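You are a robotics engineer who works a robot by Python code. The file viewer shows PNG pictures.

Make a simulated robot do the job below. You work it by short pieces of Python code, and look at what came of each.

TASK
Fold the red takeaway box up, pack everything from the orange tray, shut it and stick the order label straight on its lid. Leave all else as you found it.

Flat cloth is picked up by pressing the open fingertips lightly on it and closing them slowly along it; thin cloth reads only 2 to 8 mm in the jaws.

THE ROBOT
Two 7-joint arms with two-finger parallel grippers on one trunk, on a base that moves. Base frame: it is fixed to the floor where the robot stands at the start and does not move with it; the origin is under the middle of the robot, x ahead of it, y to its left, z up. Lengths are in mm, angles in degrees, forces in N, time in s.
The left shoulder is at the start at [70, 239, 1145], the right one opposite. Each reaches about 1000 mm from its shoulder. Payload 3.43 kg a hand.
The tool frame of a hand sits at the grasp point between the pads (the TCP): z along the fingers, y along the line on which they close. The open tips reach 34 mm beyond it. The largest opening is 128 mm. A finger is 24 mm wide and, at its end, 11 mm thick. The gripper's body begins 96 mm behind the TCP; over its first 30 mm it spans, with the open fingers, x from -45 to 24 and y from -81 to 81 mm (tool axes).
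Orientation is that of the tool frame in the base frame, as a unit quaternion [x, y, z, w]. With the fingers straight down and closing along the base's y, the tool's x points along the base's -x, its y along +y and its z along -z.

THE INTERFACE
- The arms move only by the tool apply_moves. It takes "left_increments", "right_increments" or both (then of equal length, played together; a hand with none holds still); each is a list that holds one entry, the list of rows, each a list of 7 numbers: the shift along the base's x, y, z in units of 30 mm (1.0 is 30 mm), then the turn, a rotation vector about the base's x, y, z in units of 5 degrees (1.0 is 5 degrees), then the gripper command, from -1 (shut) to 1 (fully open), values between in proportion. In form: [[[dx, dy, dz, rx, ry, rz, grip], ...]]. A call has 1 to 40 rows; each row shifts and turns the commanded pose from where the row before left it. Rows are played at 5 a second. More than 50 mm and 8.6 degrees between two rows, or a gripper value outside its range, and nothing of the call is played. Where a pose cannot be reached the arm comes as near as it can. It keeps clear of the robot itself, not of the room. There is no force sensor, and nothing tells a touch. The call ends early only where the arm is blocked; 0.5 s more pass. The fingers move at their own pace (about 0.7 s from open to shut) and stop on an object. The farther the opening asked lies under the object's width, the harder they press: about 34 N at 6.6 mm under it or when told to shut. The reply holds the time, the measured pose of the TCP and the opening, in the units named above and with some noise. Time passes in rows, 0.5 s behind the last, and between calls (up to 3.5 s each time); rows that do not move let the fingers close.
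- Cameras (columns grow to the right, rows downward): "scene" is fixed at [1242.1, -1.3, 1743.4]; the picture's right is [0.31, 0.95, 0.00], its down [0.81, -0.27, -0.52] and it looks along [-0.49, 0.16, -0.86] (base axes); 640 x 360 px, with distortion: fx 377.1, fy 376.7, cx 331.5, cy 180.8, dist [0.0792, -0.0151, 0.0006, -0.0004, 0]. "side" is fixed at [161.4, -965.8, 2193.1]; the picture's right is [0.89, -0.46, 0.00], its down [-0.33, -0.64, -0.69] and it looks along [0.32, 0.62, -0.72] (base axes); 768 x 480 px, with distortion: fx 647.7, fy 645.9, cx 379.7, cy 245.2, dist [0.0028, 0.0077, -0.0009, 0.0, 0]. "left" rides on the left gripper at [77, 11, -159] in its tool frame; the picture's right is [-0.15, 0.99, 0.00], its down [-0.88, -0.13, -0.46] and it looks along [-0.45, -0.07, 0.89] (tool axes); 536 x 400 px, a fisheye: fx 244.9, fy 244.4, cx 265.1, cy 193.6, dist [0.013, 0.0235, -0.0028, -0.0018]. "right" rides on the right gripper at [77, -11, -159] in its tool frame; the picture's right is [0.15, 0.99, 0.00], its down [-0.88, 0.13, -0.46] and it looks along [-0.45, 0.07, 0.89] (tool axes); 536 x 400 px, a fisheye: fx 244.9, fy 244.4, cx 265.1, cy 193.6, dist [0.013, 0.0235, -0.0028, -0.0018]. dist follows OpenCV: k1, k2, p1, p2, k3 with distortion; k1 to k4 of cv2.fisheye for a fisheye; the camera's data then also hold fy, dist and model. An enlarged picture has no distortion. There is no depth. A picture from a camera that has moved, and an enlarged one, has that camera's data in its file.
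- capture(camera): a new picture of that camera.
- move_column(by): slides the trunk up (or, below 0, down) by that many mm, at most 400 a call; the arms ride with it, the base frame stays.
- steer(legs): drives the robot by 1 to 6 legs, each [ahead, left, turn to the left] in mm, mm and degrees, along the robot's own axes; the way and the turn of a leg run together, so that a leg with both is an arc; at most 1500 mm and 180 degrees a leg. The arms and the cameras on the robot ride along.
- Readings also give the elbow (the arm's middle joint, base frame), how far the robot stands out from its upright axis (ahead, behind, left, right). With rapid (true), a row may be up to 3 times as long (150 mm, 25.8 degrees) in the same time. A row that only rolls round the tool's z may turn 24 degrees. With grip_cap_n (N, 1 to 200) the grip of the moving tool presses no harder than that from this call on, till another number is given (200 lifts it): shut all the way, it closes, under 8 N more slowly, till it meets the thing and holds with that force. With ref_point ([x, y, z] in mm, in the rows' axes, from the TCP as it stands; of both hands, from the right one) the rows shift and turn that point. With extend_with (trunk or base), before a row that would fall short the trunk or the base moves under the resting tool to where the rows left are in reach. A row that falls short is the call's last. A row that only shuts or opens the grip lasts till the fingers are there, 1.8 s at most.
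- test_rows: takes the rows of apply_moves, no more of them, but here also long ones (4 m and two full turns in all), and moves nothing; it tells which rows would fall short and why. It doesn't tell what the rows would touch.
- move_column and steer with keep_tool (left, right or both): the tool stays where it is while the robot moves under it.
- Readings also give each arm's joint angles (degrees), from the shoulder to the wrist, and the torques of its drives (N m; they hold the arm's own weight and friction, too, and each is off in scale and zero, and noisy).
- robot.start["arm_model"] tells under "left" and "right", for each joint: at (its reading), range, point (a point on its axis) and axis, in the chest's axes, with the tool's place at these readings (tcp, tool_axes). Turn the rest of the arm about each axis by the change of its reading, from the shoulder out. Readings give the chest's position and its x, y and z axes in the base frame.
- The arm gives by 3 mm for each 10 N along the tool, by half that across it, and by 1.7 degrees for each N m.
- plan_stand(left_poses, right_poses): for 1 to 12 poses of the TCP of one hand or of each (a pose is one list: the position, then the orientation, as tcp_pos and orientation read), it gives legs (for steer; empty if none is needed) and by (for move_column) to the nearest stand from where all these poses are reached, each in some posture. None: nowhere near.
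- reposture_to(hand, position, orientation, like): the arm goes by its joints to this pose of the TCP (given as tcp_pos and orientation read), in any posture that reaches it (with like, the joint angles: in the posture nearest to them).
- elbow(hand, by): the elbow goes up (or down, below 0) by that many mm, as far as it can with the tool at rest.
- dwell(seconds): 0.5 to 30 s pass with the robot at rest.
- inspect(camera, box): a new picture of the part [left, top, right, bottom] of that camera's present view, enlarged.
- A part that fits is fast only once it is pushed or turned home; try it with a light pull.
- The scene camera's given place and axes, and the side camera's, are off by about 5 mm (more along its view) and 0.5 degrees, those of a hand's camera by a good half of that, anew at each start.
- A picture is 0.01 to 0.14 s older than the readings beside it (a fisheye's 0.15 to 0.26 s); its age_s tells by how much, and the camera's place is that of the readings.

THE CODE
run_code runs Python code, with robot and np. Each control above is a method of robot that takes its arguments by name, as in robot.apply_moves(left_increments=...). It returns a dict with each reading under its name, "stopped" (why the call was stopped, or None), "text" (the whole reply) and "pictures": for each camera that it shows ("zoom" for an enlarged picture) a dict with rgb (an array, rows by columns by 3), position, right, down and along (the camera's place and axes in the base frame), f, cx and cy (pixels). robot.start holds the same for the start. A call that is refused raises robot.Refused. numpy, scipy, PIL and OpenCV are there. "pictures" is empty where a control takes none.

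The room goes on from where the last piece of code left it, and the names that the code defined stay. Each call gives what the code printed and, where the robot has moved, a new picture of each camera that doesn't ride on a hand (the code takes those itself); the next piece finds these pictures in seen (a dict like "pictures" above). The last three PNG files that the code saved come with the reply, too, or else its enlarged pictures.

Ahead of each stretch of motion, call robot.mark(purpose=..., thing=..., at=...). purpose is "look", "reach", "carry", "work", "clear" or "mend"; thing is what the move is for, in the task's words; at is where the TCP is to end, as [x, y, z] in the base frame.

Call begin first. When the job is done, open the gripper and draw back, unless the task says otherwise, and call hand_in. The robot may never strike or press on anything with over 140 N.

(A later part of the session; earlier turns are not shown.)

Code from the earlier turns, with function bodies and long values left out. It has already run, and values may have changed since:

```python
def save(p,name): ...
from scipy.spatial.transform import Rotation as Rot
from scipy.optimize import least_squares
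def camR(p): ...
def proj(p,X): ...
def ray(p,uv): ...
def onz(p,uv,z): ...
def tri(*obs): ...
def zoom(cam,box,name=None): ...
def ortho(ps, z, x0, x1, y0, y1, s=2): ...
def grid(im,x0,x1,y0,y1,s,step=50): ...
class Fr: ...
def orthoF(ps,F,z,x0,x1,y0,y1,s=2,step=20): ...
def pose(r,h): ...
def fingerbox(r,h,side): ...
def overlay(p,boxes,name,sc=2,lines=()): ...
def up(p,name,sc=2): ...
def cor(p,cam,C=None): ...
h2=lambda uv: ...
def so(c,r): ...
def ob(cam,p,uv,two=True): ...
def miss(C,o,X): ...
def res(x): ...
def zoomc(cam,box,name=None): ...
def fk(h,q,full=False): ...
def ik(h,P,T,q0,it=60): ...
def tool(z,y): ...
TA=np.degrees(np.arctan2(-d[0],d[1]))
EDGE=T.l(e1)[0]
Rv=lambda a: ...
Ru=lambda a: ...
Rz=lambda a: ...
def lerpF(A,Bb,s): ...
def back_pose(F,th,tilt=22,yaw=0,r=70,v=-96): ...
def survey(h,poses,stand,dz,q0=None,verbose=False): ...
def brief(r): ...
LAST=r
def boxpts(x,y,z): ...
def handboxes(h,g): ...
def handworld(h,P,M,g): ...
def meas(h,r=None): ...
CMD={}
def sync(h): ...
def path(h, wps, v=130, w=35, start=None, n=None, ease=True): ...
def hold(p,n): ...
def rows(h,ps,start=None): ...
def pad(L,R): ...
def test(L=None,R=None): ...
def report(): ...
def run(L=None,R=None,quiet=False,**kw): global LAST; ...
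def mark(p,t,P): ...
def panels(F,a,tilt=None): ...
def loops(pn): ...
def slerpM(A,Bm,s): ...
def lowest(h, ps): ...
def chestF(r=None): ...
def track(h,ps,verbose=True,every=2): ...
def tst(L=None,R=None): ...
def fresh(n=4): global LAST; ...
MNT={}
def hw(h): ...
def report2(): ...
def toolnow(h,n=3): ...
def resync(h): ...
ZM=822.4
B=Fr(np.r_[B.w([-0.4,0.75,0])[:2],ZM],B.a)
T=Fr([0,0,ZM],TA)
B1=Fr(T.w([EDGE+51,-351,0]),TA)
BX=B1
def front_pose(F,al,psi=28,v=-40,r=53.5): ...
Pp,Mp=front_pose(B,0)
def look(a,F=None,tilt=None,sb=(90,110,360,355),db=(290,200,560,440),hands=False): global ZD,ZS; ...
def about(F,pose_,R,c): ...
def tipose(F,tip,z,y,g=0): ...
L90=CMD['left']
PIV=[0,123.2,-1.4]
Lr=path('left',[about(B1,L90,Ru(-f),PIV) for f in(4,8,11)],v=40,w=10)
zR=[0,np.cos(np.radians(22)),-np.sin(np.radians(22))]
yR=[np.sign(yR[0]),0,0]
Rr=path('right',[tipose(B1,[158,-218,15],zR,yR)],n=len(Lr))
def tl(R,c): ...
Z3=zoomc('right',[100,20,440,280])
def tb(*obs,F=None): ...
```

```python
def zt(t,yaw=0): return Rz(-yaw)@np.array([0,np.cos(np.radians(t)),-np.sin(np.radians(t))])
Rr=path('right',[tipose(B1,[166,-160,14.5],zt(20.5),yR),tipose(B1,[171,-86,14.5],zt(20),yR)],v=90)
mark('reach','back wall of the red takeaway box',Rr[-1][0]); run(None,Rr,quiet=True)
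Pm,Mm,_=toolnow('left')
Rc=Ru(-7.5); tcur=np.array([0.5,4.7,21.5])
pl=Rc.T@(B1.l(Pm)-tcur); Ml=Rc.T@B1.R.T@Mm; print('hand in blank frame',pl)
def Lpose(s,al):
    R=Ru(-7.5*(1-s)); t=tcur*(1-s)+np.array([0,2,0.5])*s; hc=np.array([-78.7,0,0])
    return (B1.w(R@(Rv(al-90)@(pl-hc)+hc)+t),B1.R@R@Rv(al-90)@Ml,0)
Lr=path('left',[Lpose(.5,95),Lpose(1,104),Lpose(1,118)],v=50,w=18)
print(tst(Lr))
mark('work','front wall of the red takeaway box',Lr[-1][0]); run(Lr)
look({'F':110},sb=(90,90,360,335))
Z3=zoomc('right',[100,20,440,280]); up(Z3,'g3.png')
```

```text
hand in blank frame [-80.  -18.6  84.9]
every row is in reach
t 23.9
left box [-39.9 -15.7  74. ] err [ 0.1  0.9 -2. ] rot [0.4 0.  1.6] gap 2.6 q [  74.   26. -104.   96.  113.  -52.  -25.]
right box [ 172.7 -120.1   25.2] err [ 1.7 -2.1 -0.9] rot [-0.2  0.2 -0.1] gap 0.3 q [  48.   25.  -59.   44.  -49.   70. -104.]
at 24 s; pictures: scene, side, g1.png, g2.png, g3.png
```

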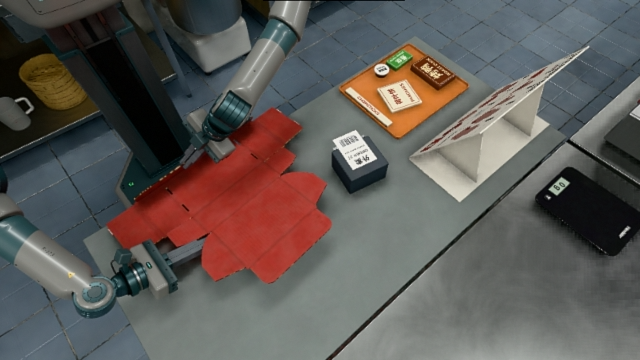

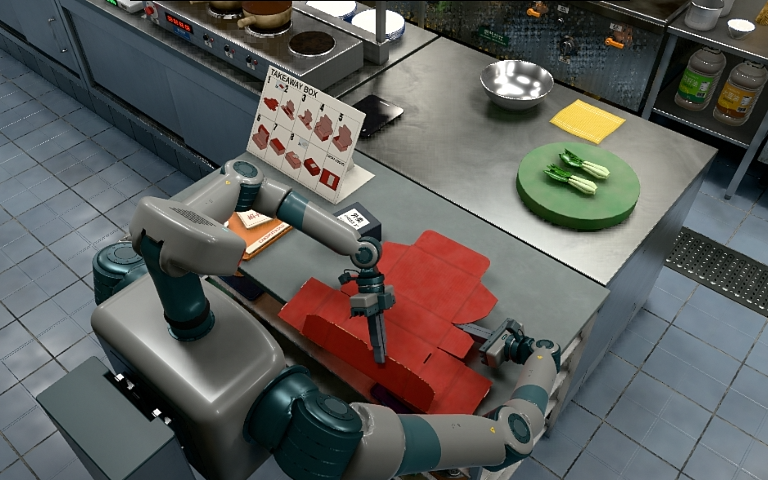

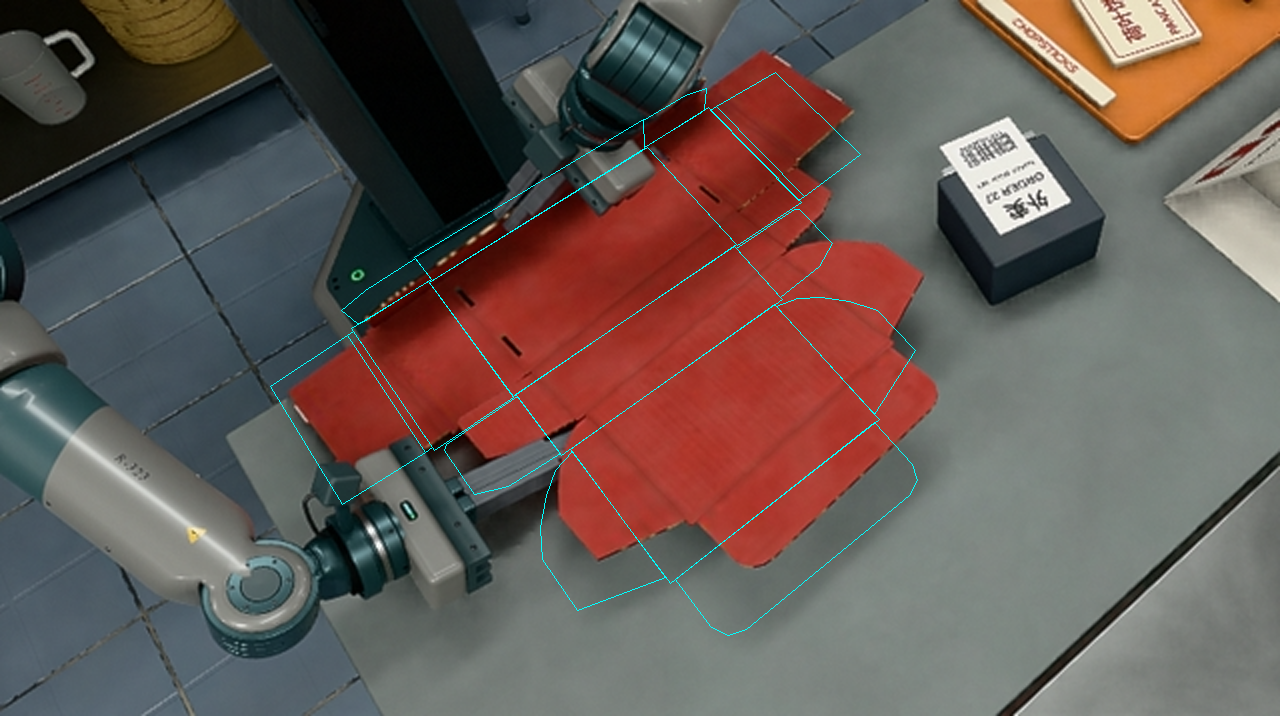

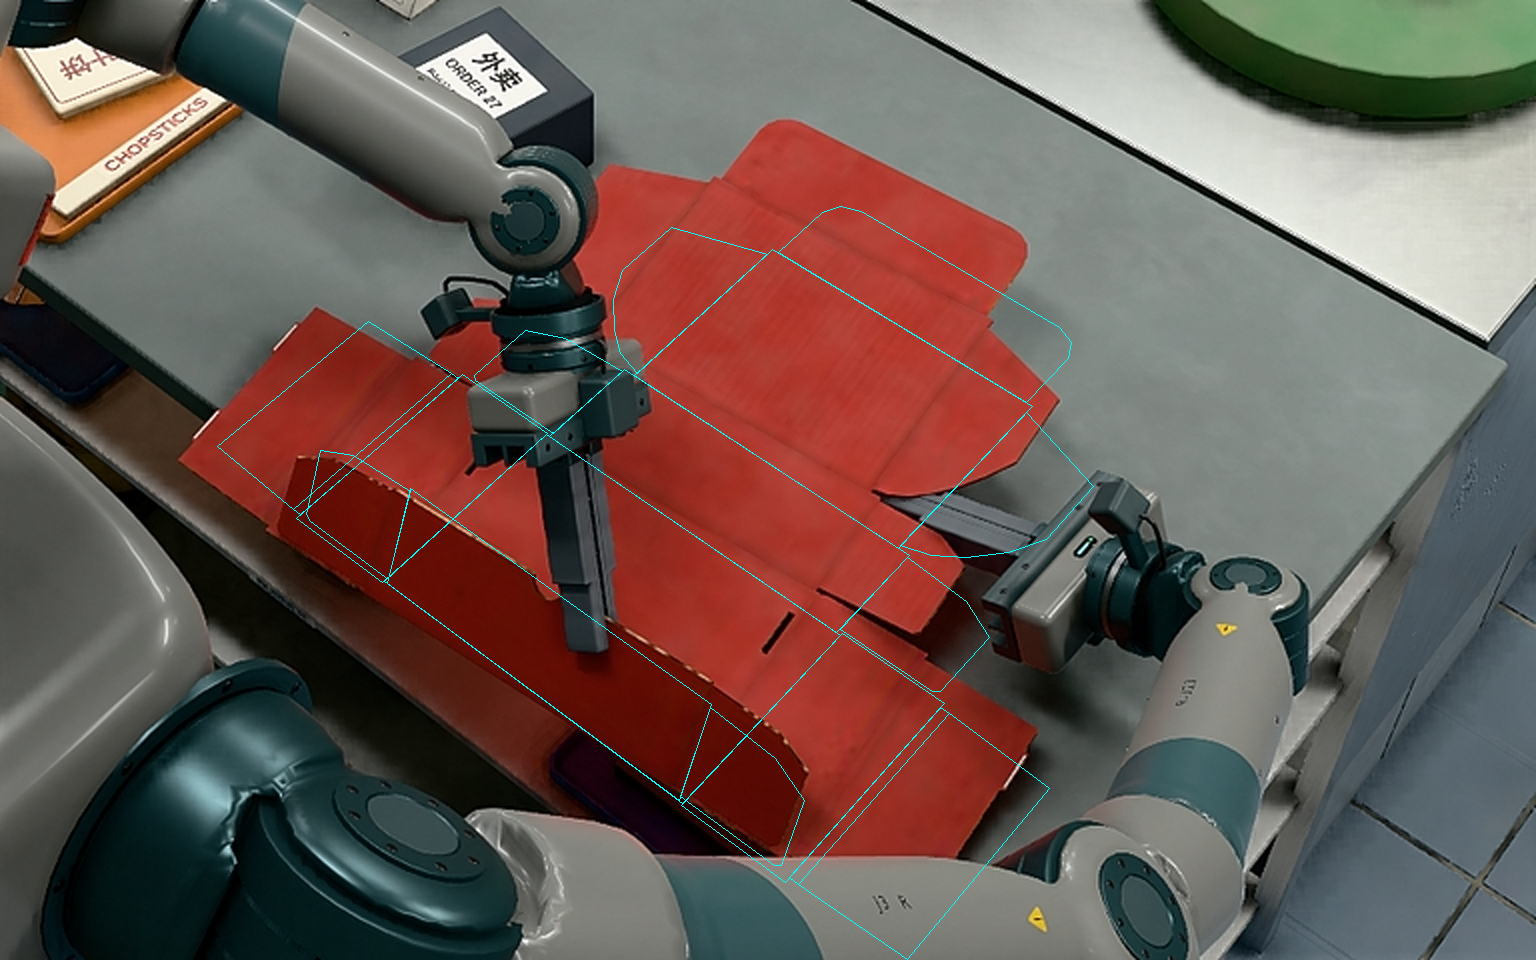

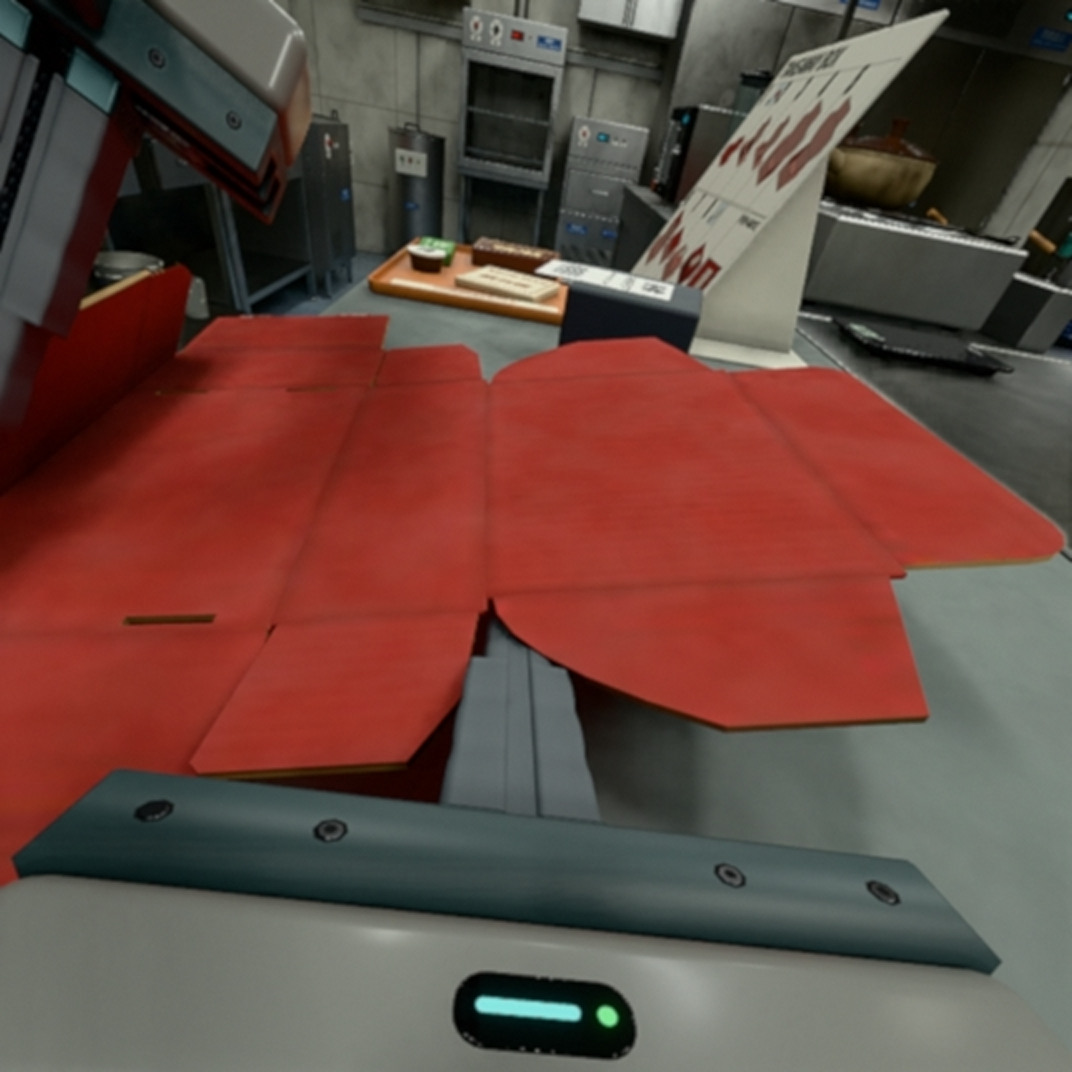

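```python
SH={'bot':[(-78.7,-123.2),(78.7,-123.2),(78.7,123.2),(-78.7,123.2)],
'wall':[(0,-120.3),(78.2,-120.3),(78.2,120.3),(0,120.3)],
'ear':[(3.5,0),(76,0),(73,48.5),(60,74.6),(7.5,74.6),(3.5,71)],
'lid':[(0,-111.2),(154.8,-111.2),(154.8,111.2),(0,111.2)],
'flap':[(3,0),(148.3,0),(123.5,69.2),(68.5,69.2),(44,55.5),(23,38),(9,20)],
'tuck':[(0,-106.3),(52,-106.3),(66,-99.5),(71.6,-86),(71.6,86),(66,99.5),(52,106.3),(0,106.3)],
'o':[(-80.3,0),(80.3,0),(80.3,78),(-80.3,78)],'s':[(-76.3,0),(76.3,0),(76.3,6.6),(-76.3,6.6)],'i':[(-76.3,0),(76.3,0),(73,76.2),(-73,76.2)]}
def frames(a):
    # a: x,y,z,roll,pitch,yaw in table frame T + fold angles; gives name -> (R,t,sign,shape) in base frame
    g=lambda k:a.get(k,0.); out={}
    H=lambda f,R2,t2:(f[0]@R2,f[0]@np.array(t2,float)+f[1])
    b=(T.R@Rz(g('yaw'))@Rv(g('pitch'))@Ru(g('roll')),T.w([g('x'),g('y'),g('z')])); out['bot']=b+((1,1),'bot')
    for n,su in(('F',-1),('B',1)):
        fr=H(b,Rv(-su*g(n)),[78.7*su,0,0]); out[n]=fr+((su,1),'wall')
        for m,sv in(('L',1),('R',-1)): out[n+m]=H(fr,Ru(sv*g(n+m)),[0,120.3*sv,0])+((su,sv),'ear')
    lid=H(fr,Rv(-g('lid')),[78.2,0,0]); out['lid']=lid+((1,1),'lid'); out['tuck']=H(lid,Rv(-g('tuck')),[154.8,0,0])+((1,1),'tuck')
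    for m,sv in(('L',1),('R',-1)):
        out['lid'+m]=H(lid,Ru(sv*g('lid'+m)),[0,111.2*sv,0])+((1,sv),'flap')
        o=H(b,Ru(sv*g('o'+m)),[0,123.2*sv,0]); s_=H(o,Ru(sv*g('s'+m)),[0,78*sv,0]); i_=H(s_,Ru(sv*g('i'+m)),[0,6.6*sv,0])
        out['o'+m]=o+((1,sv),'o'); out['s'+m]=s_+((1,sv),'s'); out['i'+m]=i_+((1,sv),'i')
    return out
def pt(fr,n,xy,z=0):
    R,t,s,_=fr[n]; xy=np.atleast_2d(np.array(xy,float)); return (np.c_[xy*s,np.full(len(xy),z)]@R.T+t).squeeze()
def polys(a): fr=frames(a); return {n:pt(fr,n,SH[fr[n][3]]) for n in fr}
def fit(a0,obs,free,prior=10):
    # obs: (picture, panel, local xy[z], pixel in the 2x picture)
    def rs(x):
        a=dict(a0); a.update(zip(free,x)); fr=frames(a); r=[]
        for p,n,xy,uv in obs:
            X=pt(fr,n,xy[:2],xy[2] if len(xy)>2 else 0.7); r+=list((proj(p,X)[0]-h2(uv))/p['f']*np.linalg.norm(X-p['position']))
        return np.r_[r,(x-x0)/prior]
    x0=np.array([a0.get(k,0.) for k in free],float); s=least_squares(rs,x0,loss='soft_l1',f_scale=1.5); a=dict(a0); a.update(zip(free,s.x))
    print({k:round(float(v),1) for k,v in a.items()}); print('miss',np.linalg.norm(s.fun[:2*len(obs)].reshape(-1,2),axis=1)); return a
POSE=['x','y','z','roll','pitch','yaw']
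A={'x':EDGE+51,'y':-351,'F':110,'B':5}
obs=[(ZS,'lidR',(123.5,69.2),(598,559)),(ZD,'lidR',(123.5,69.2),(1059,401)),(Z3,'lidR',(123.5,69.2),(928,716)),
(ZS,'lidL',(123.5,69.2),(924,275)),(ZD,'lidL',(123.5,69.2),(607,165)),(Z3,'lidL',(123.5,69.2),(654,337)),
(ZS,'iL',(73,76.2),(854,112)),(ZD,'iL',(73,76.2),(317,308)),(Z3,'iL',(73,76.2),(389,316)),(ZS,'iL',(-73,76.2),(762,48)),(ZD,'iL',(-73,76.2),(179,459)),
(ZS,'iR',(-73,76.2),(289,392)),(ZD,'iR',(73,76.2),(1038,731)),
(ZS,'bot',(41.8,-116.8),(511,346)),(ZS,'bot',(-41.8,-116.8),(465,297)),(ZS,'bot',(41.8,116.8),(709,193)),(ZD,'bot',(41.8,-116.8),(779,632)),(Z3,'bot',(41.8,-116.8),(170,620)),
(ZD,'FR',(60,74.6),(808,773)),(ZD,'FL',(60,74.6),(299,457)),(ZD,'FR',(7.5,74.6),(783,851)),(Z3,'FL',(60,74.6),(190,272)),(Z3,'lid',(0,-111.2),(491,598)),(ZD,'lid',(0,-111.2),(876,490))]
A=fit(A,obs,POSE+['F','B','lid','oL','oR'])
def show(a,pics,hands=False):
    ln=loops(polys(a)); hb=(hw('left')+hw('right')) if hands else []
    for i,p in enumerate(pics):
        front=[l for l in ln if ((l-p['position'])@np.array(p['along'])>20).all()]
        overlay(p,hb,'g%d.png'%(i+1),lines=front)
show(A,[ZS,ZD]); report2()
```

```text
{'x': 504.7, 'y': -337.4, 'F': 124.4, 'B': 2.5, 'z': 11.2, 'roll': 0.6, 'pitch': -7.6, 'yaw': 4.6, 'lid': 1.8, 'oL': 1.2, 'oR': 0.7}
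miss [1.6 0.8 1.3 0.5 2.9 0.5 0.9 0.1 0.5 2.1 0.5 1.6 0.7 0.5 0.5 1.8 0.9 0.7 0.9 1.  5.4 0.2 2.2 5. ]
left settled [-42.4 -16.3  73.4] err [-2.4  0.3 -2.6] rot [0.4 0.2 1.5]
right settled [ 172.6 -119.6   26.2] err [ 1.6 -1.6  0. ] rot [-0.1  0.2 -0.3]
at 24 s; pictures: g1.png, g2.png
```

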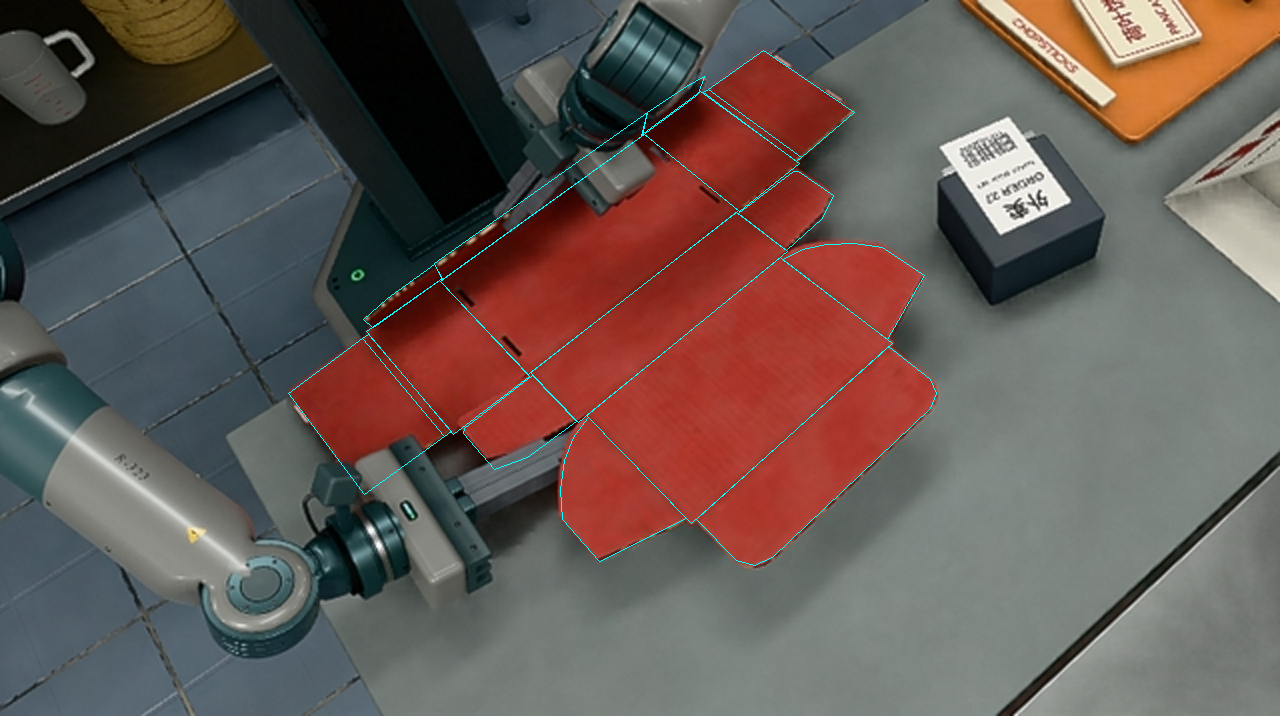

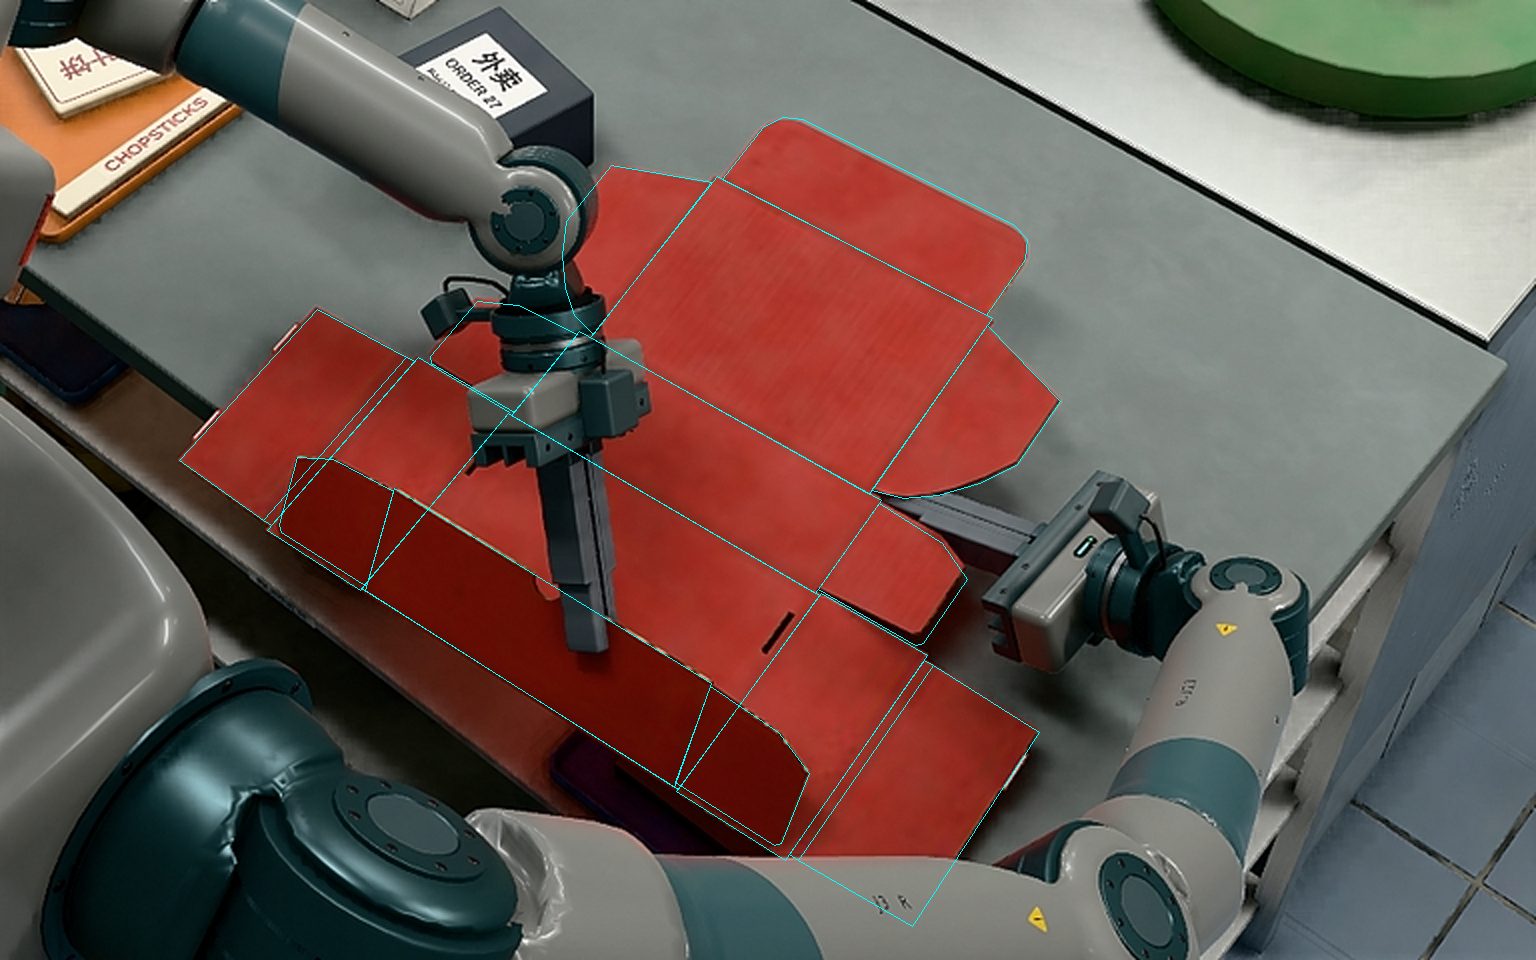

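```python
Lr=path('left',[Lpose(1,109),Lpose(1,100)],v=50,w=18)
mark('mend','red takeaway box',Lr[-1][0]); run(Lr)
ZS=zoomc('scene',(90,90,360,335)); ZD=zoomc('side',(290,200,560,440)); Z3=zoomc('right',[100,20,440,280]); up(ZS,'g1.png');up(ZD,'g2.png');up(Z3,'g3.png')
```

```text
t 25.9
left box [-64.9 -15.5  82.9] err [ 0.3  1.  -1.4] rot [0.3 0.2 1.7] gap 2.6 q [  81.   28. -113.  114.   81.  -39.    0.]
right box [ 171.5 -119.1   27.1] err [ 0.5 -1.2  1. ] rot [-0.1  0.1  0.1] gap 0.3 q [  48.   25.  -59.   44.  -49.   70. -104.]
at 26 s; pictures: scene, side, g1.png, g2.png, g3.png
```

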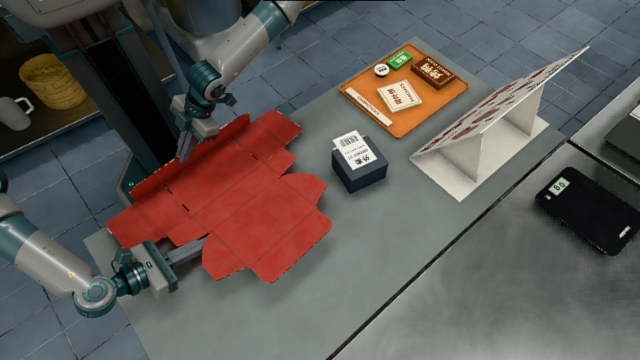

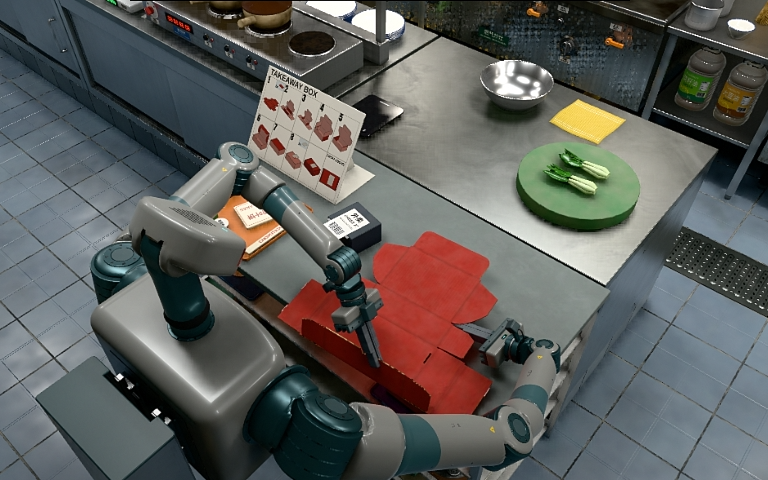

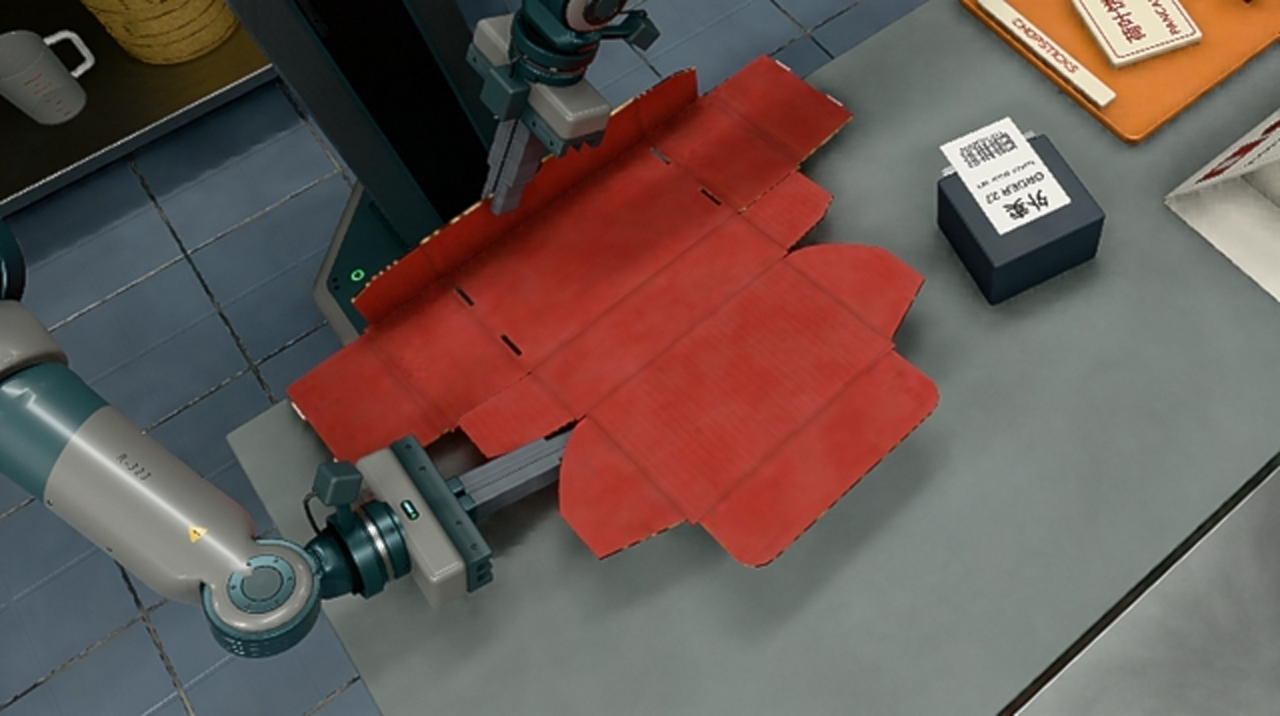

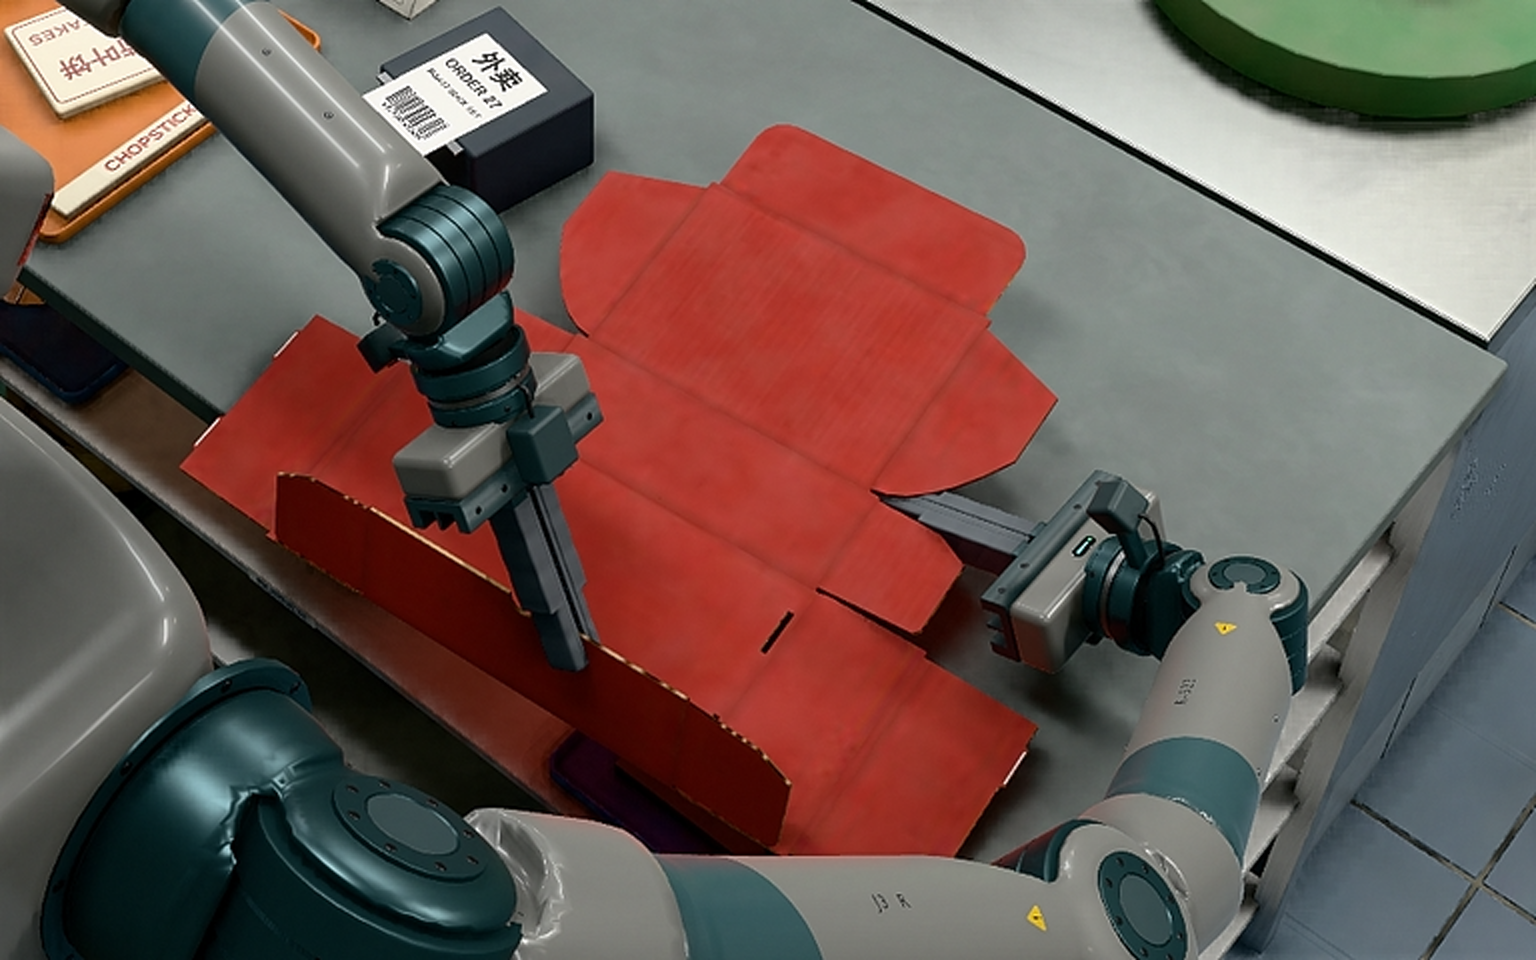

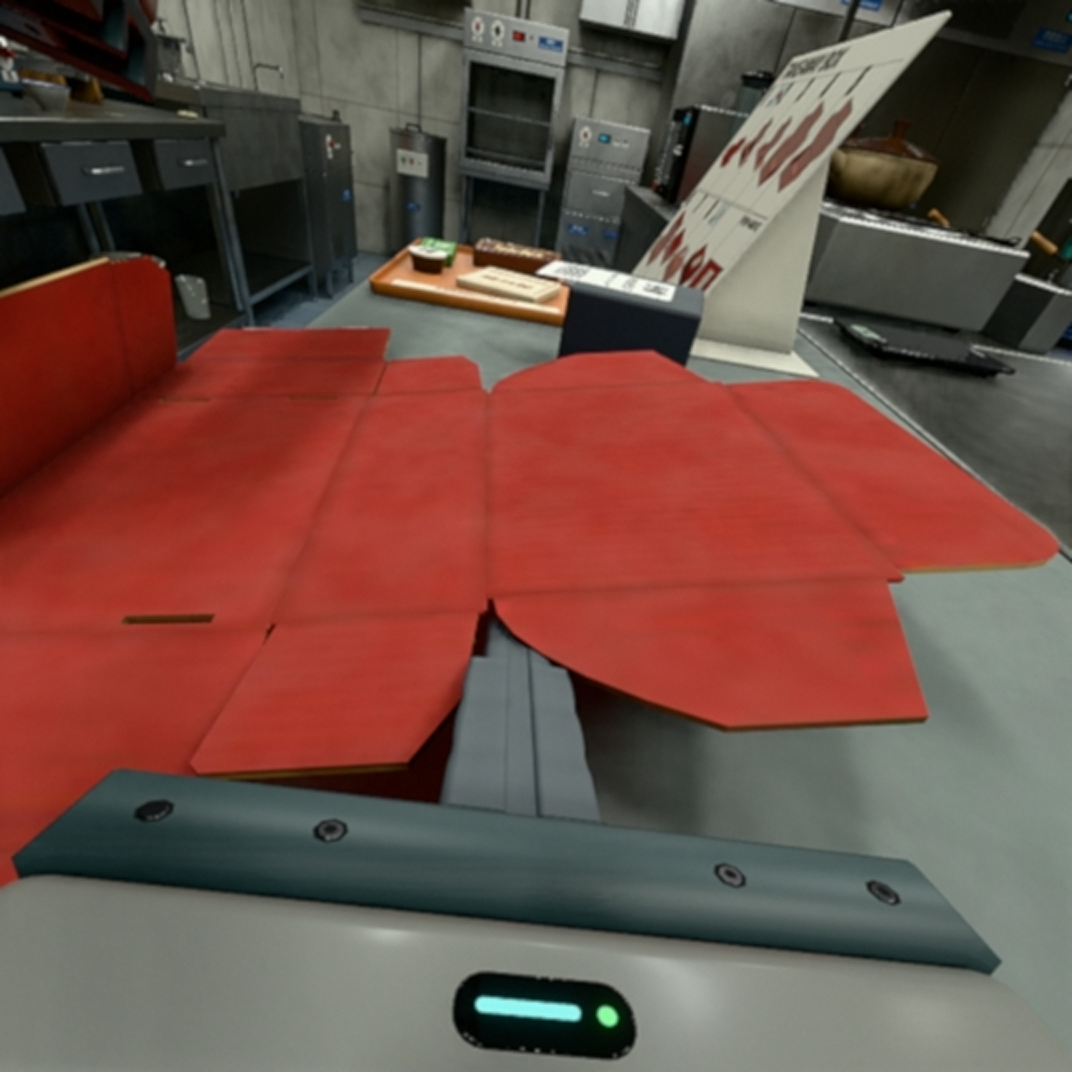

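```python
print(LAST['left_joint torques'],LAST['right_joint torques'])
obs=[(ZS,'lidR',(123.5,69.2),(599,558)),(ZD,'lidR',(123.5,69.2),(1057,400)),(Z3,'lidR',(123.5,69.2),(927,716)),
(ZS,'lidL',(123.5,69.2),(925,279)),(ZD,'lidL',(123.5,69.2),(607,171)),(Z3,'lidL',(123.5,69.2),(653,350)),
(ZS,'iL',(73,76.2),(854,116)),(ZD,'iL',(73,76.2),(316,315)),(Z3,'iL',(73,76.2),(390,329)),(ZS,'iL',(-73,76.2),(763,55)),(ZD,'iL',(-73,76.2),(180,467)),
(ZS,'iR',(-73,76.2),(286,389)),(ZD,'iR',(73,76.2),(1037,729)),
(ZS,'bot',(41.8,-116.8),(510,345)),(ZS,'bot',(-41.8,-116.8),(463,296)),(ZS,'bot',(41.8,116.8),(710,196)),(ZD,'bot',(41.8,-116.8),(777,632)),(Z3,'bot',(41.8,-116.8),(168,620)),
(ZD,'FR',(60,74.6),(791,785)),(ZD,'FL',(60,74.6),(278,476)),(ZS,'FL',(60,74.6),(696,68)),(ZS,'FR',(60,74.6),(353,300)),(Z3,'lid',(0,-111.2),(491,598)),(ZD,'lid',(0,-111.2),(875,490)),(Z3,'BR',(60,74.6),(407,763)),(ZD,'BR',(60,74.6),(963,567))]
A=fit(A,obs,POSE+['F','B','lid','oL','oR','BR','lidR'])
C1=zoomc('right',[235,130,305,200]); C2=zoomc('side',[430,310,490,360]); C3=zoomc('side',[350,330,410,380])
overlay(C1,hw('right')[:4],'g1.png'); overlay(C2,hw('right')[:4],'g2.png',lines=loops(polys(A))); up(C3,'g3.png')
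```

```text
[26.36, -2.08, 8.8, 2.96, -0.46, 1.37, -0.81] [25.72, 0.79, 7.51, 6.18, 1.04, 0.83, -0.01]
{'x': 504.0, 'y': -337.0, 'F': 107.2, 'B': 2.0, 'z': 8.6, 'roll': -1.0, 'pitch': -7.6, 'yaw': 4.7, 'lid': 2.0, 'oL': 1.6, 'oR': 0.2, 'BR': 8.2, 'lidR': -1.2}
miss [1.  0.4 0.8 0.5 1.9 1.7 0.6 1.3 1.7 1.4 0.8 1.2 0.7 1.1 1.2 1.7 0.8 1.4 0.5 1.1 0.3 2.4 2.4 5.6 0.7 0.9]
at 26 s; pictures: g1.png, g2.png, g3.png
```

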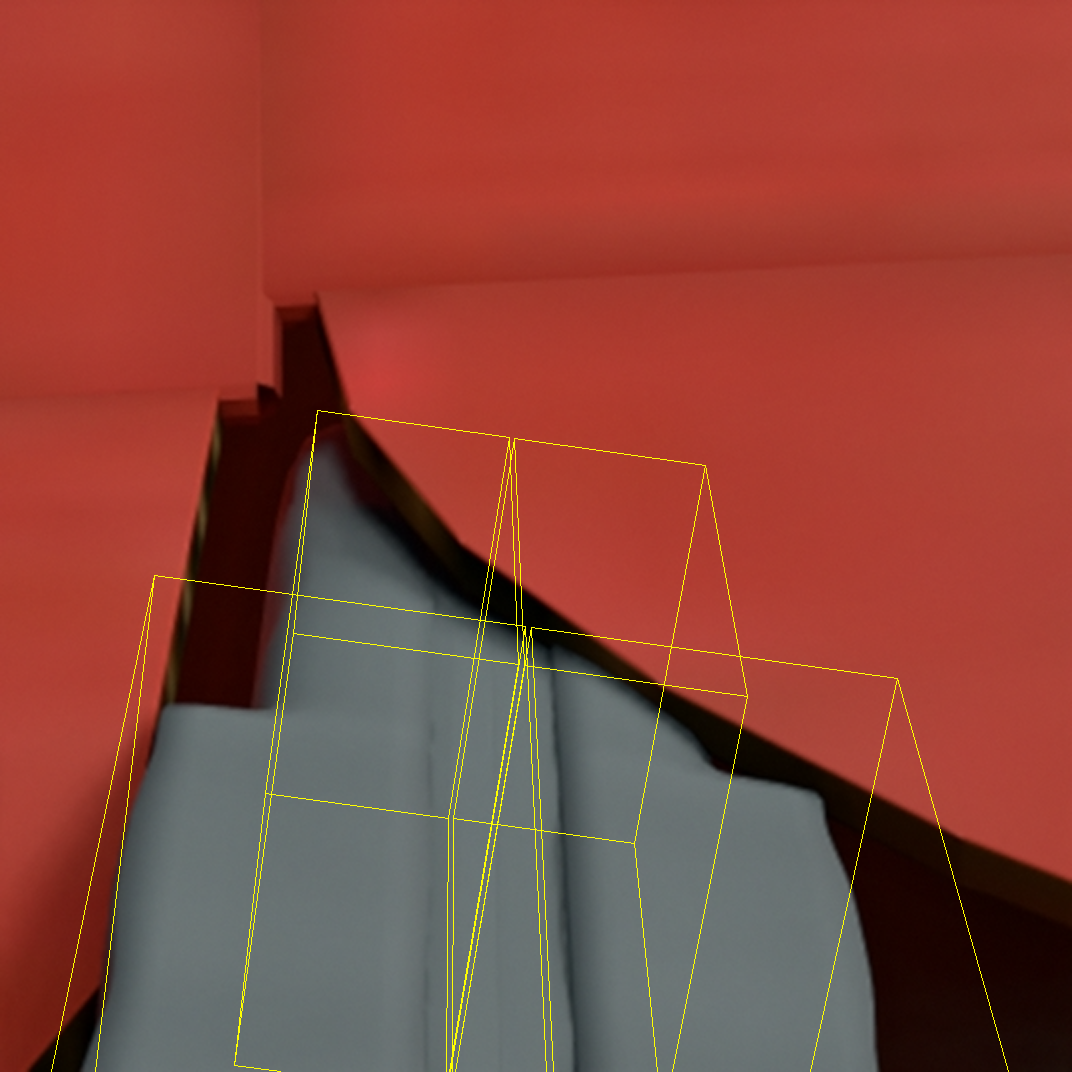

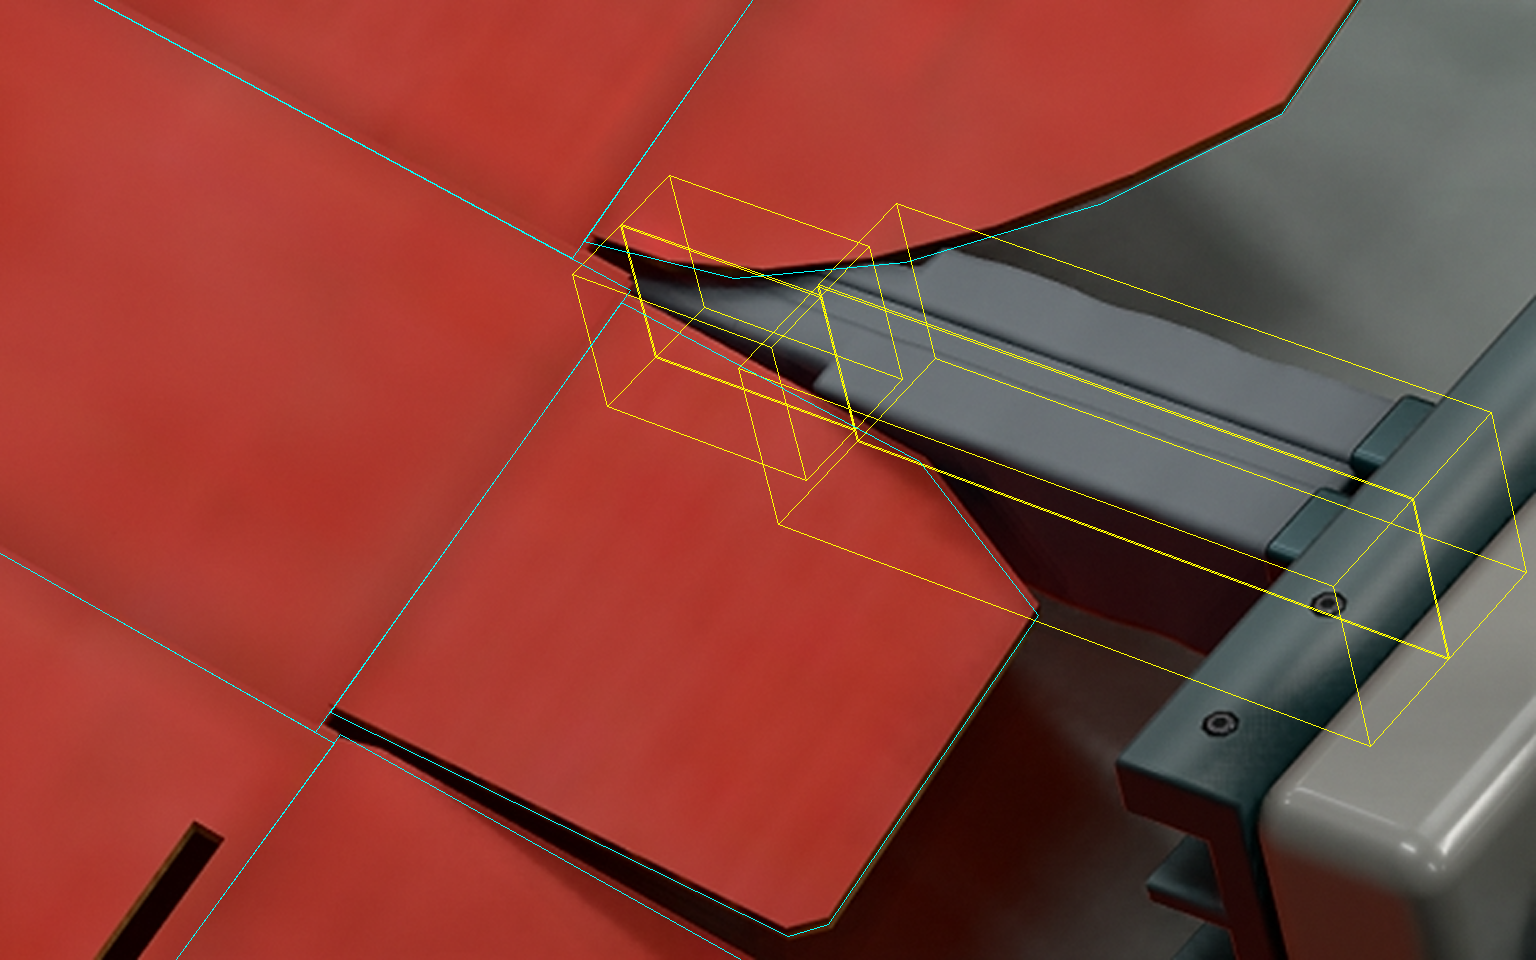

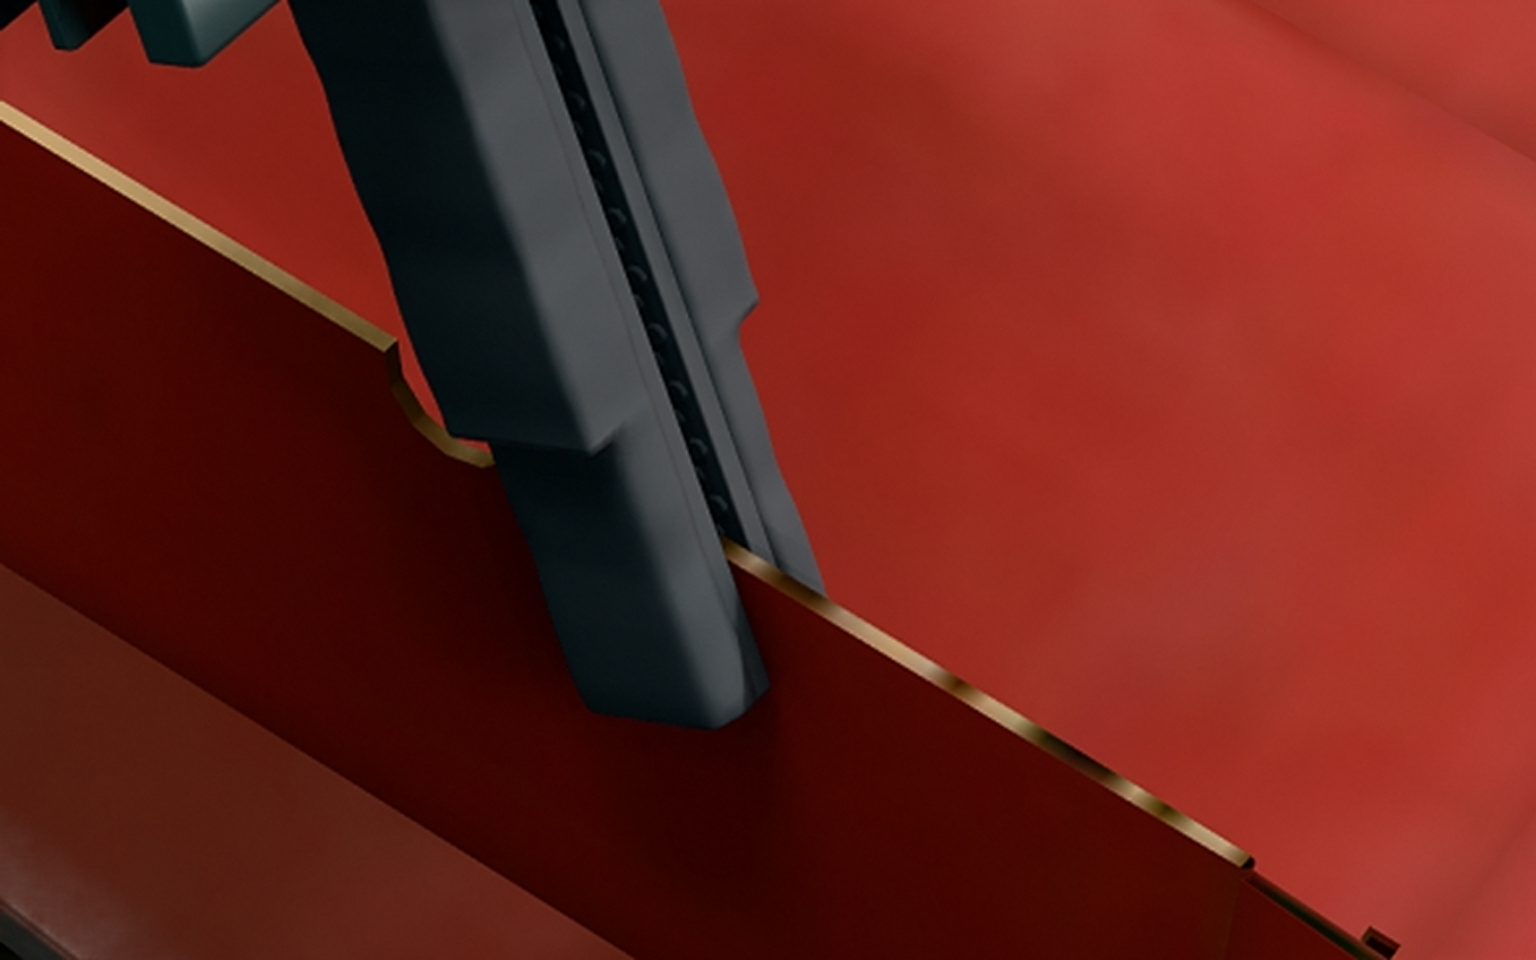

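```python
LOG=[LAST]
_ap=robot.apply_moves
def run(L=None,R=None,quiet=False,**kw):
    global LAST
    L,R,n=pad(L,R); k=int(np.ceil(n/40)); m=int(np.ceil(n/k))
    for i in range(0,n,m):
        a=dict(kw)
        for h,ps in(('left',L),('right',R)):
            if ps: a[h+'_increments']=[rows(h,ps[i:i+m])]
        LAST=robot.apply_moves(**a); LOG.append({k_:v for k_,v in LAST.items() if k_!='pictures'})
        for h,ps in(('left',L),('right',R)):
            if ps: CMD[h]=tuple(ps[i:i+m][-1][:3])
        if LAST['stopped'] or 'short' in LAST['text']:
            print('STOP',LAST['stopped'],LAST['text']); report(); raise RuntimeError('stopped')
    if not quiet: print('t',LAST['time_s']); report()
def report():
    for h in('left','right'):
        P,M,g=meas(h); c=CMD[h]
        print(h,'box',BX.l(P),'err',(P-c[0])@BX.R,'rot',np.degrees(Rot.from_matrix(M@c[1].T).as_rotvec())@BX.R,'gap',g,'q',np.round(LAST[h+'_joint angles']).astype(int).tolist(),'tq',LAST[h+'_joint torques'])
P,M,g=CMD['left']; P2=P+T.d([4,18,-2])
mark('carry','red takeaway box',P2)
run(path('left',[(P2,M,0)],v=35)+[(P2,M,12),(P2,M,40),(P2,M,80)])
def three(sb=(90,90,360,335),db=(290,200,560,440),h='right',hb=(100,20,440,280)):
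    global ZS,ZD,Z3
    robot.capture(camera='scene'); ZS=zoomc('scene',sb); ZD=zoomc('side',db); Z3=zoomc(h,hb); up(ZS,'g1.png');up(ZD,'g2.png');up(Z3,'g3.png')
three()
```

```text
t 28.7
left box [-60.9   0.1  79.6] err [ 0.3 -1.3 -2.7] rot [ 0.2 -0.  -0.2] gap 80.1 q [81, 30, -114, 113, 85, -39, -6] tq [26.12, 0.18, 8.27, 2.93, 0.05, 0.6, 0.15]
right box [ 171.5 -115.7   25.4] err [ 0.5  2.3 -0.7] rot [-0.2  0.1 -0. ] gap 0.3 q [48, 25, -59, 45, -49, 69, -104] tq [25.88, 4.65, 7.92, 4.77, 0.8, 0.59, 0.05]
at 29 s; pictures: scene, side, g1.png, g2.png, g3.png
```

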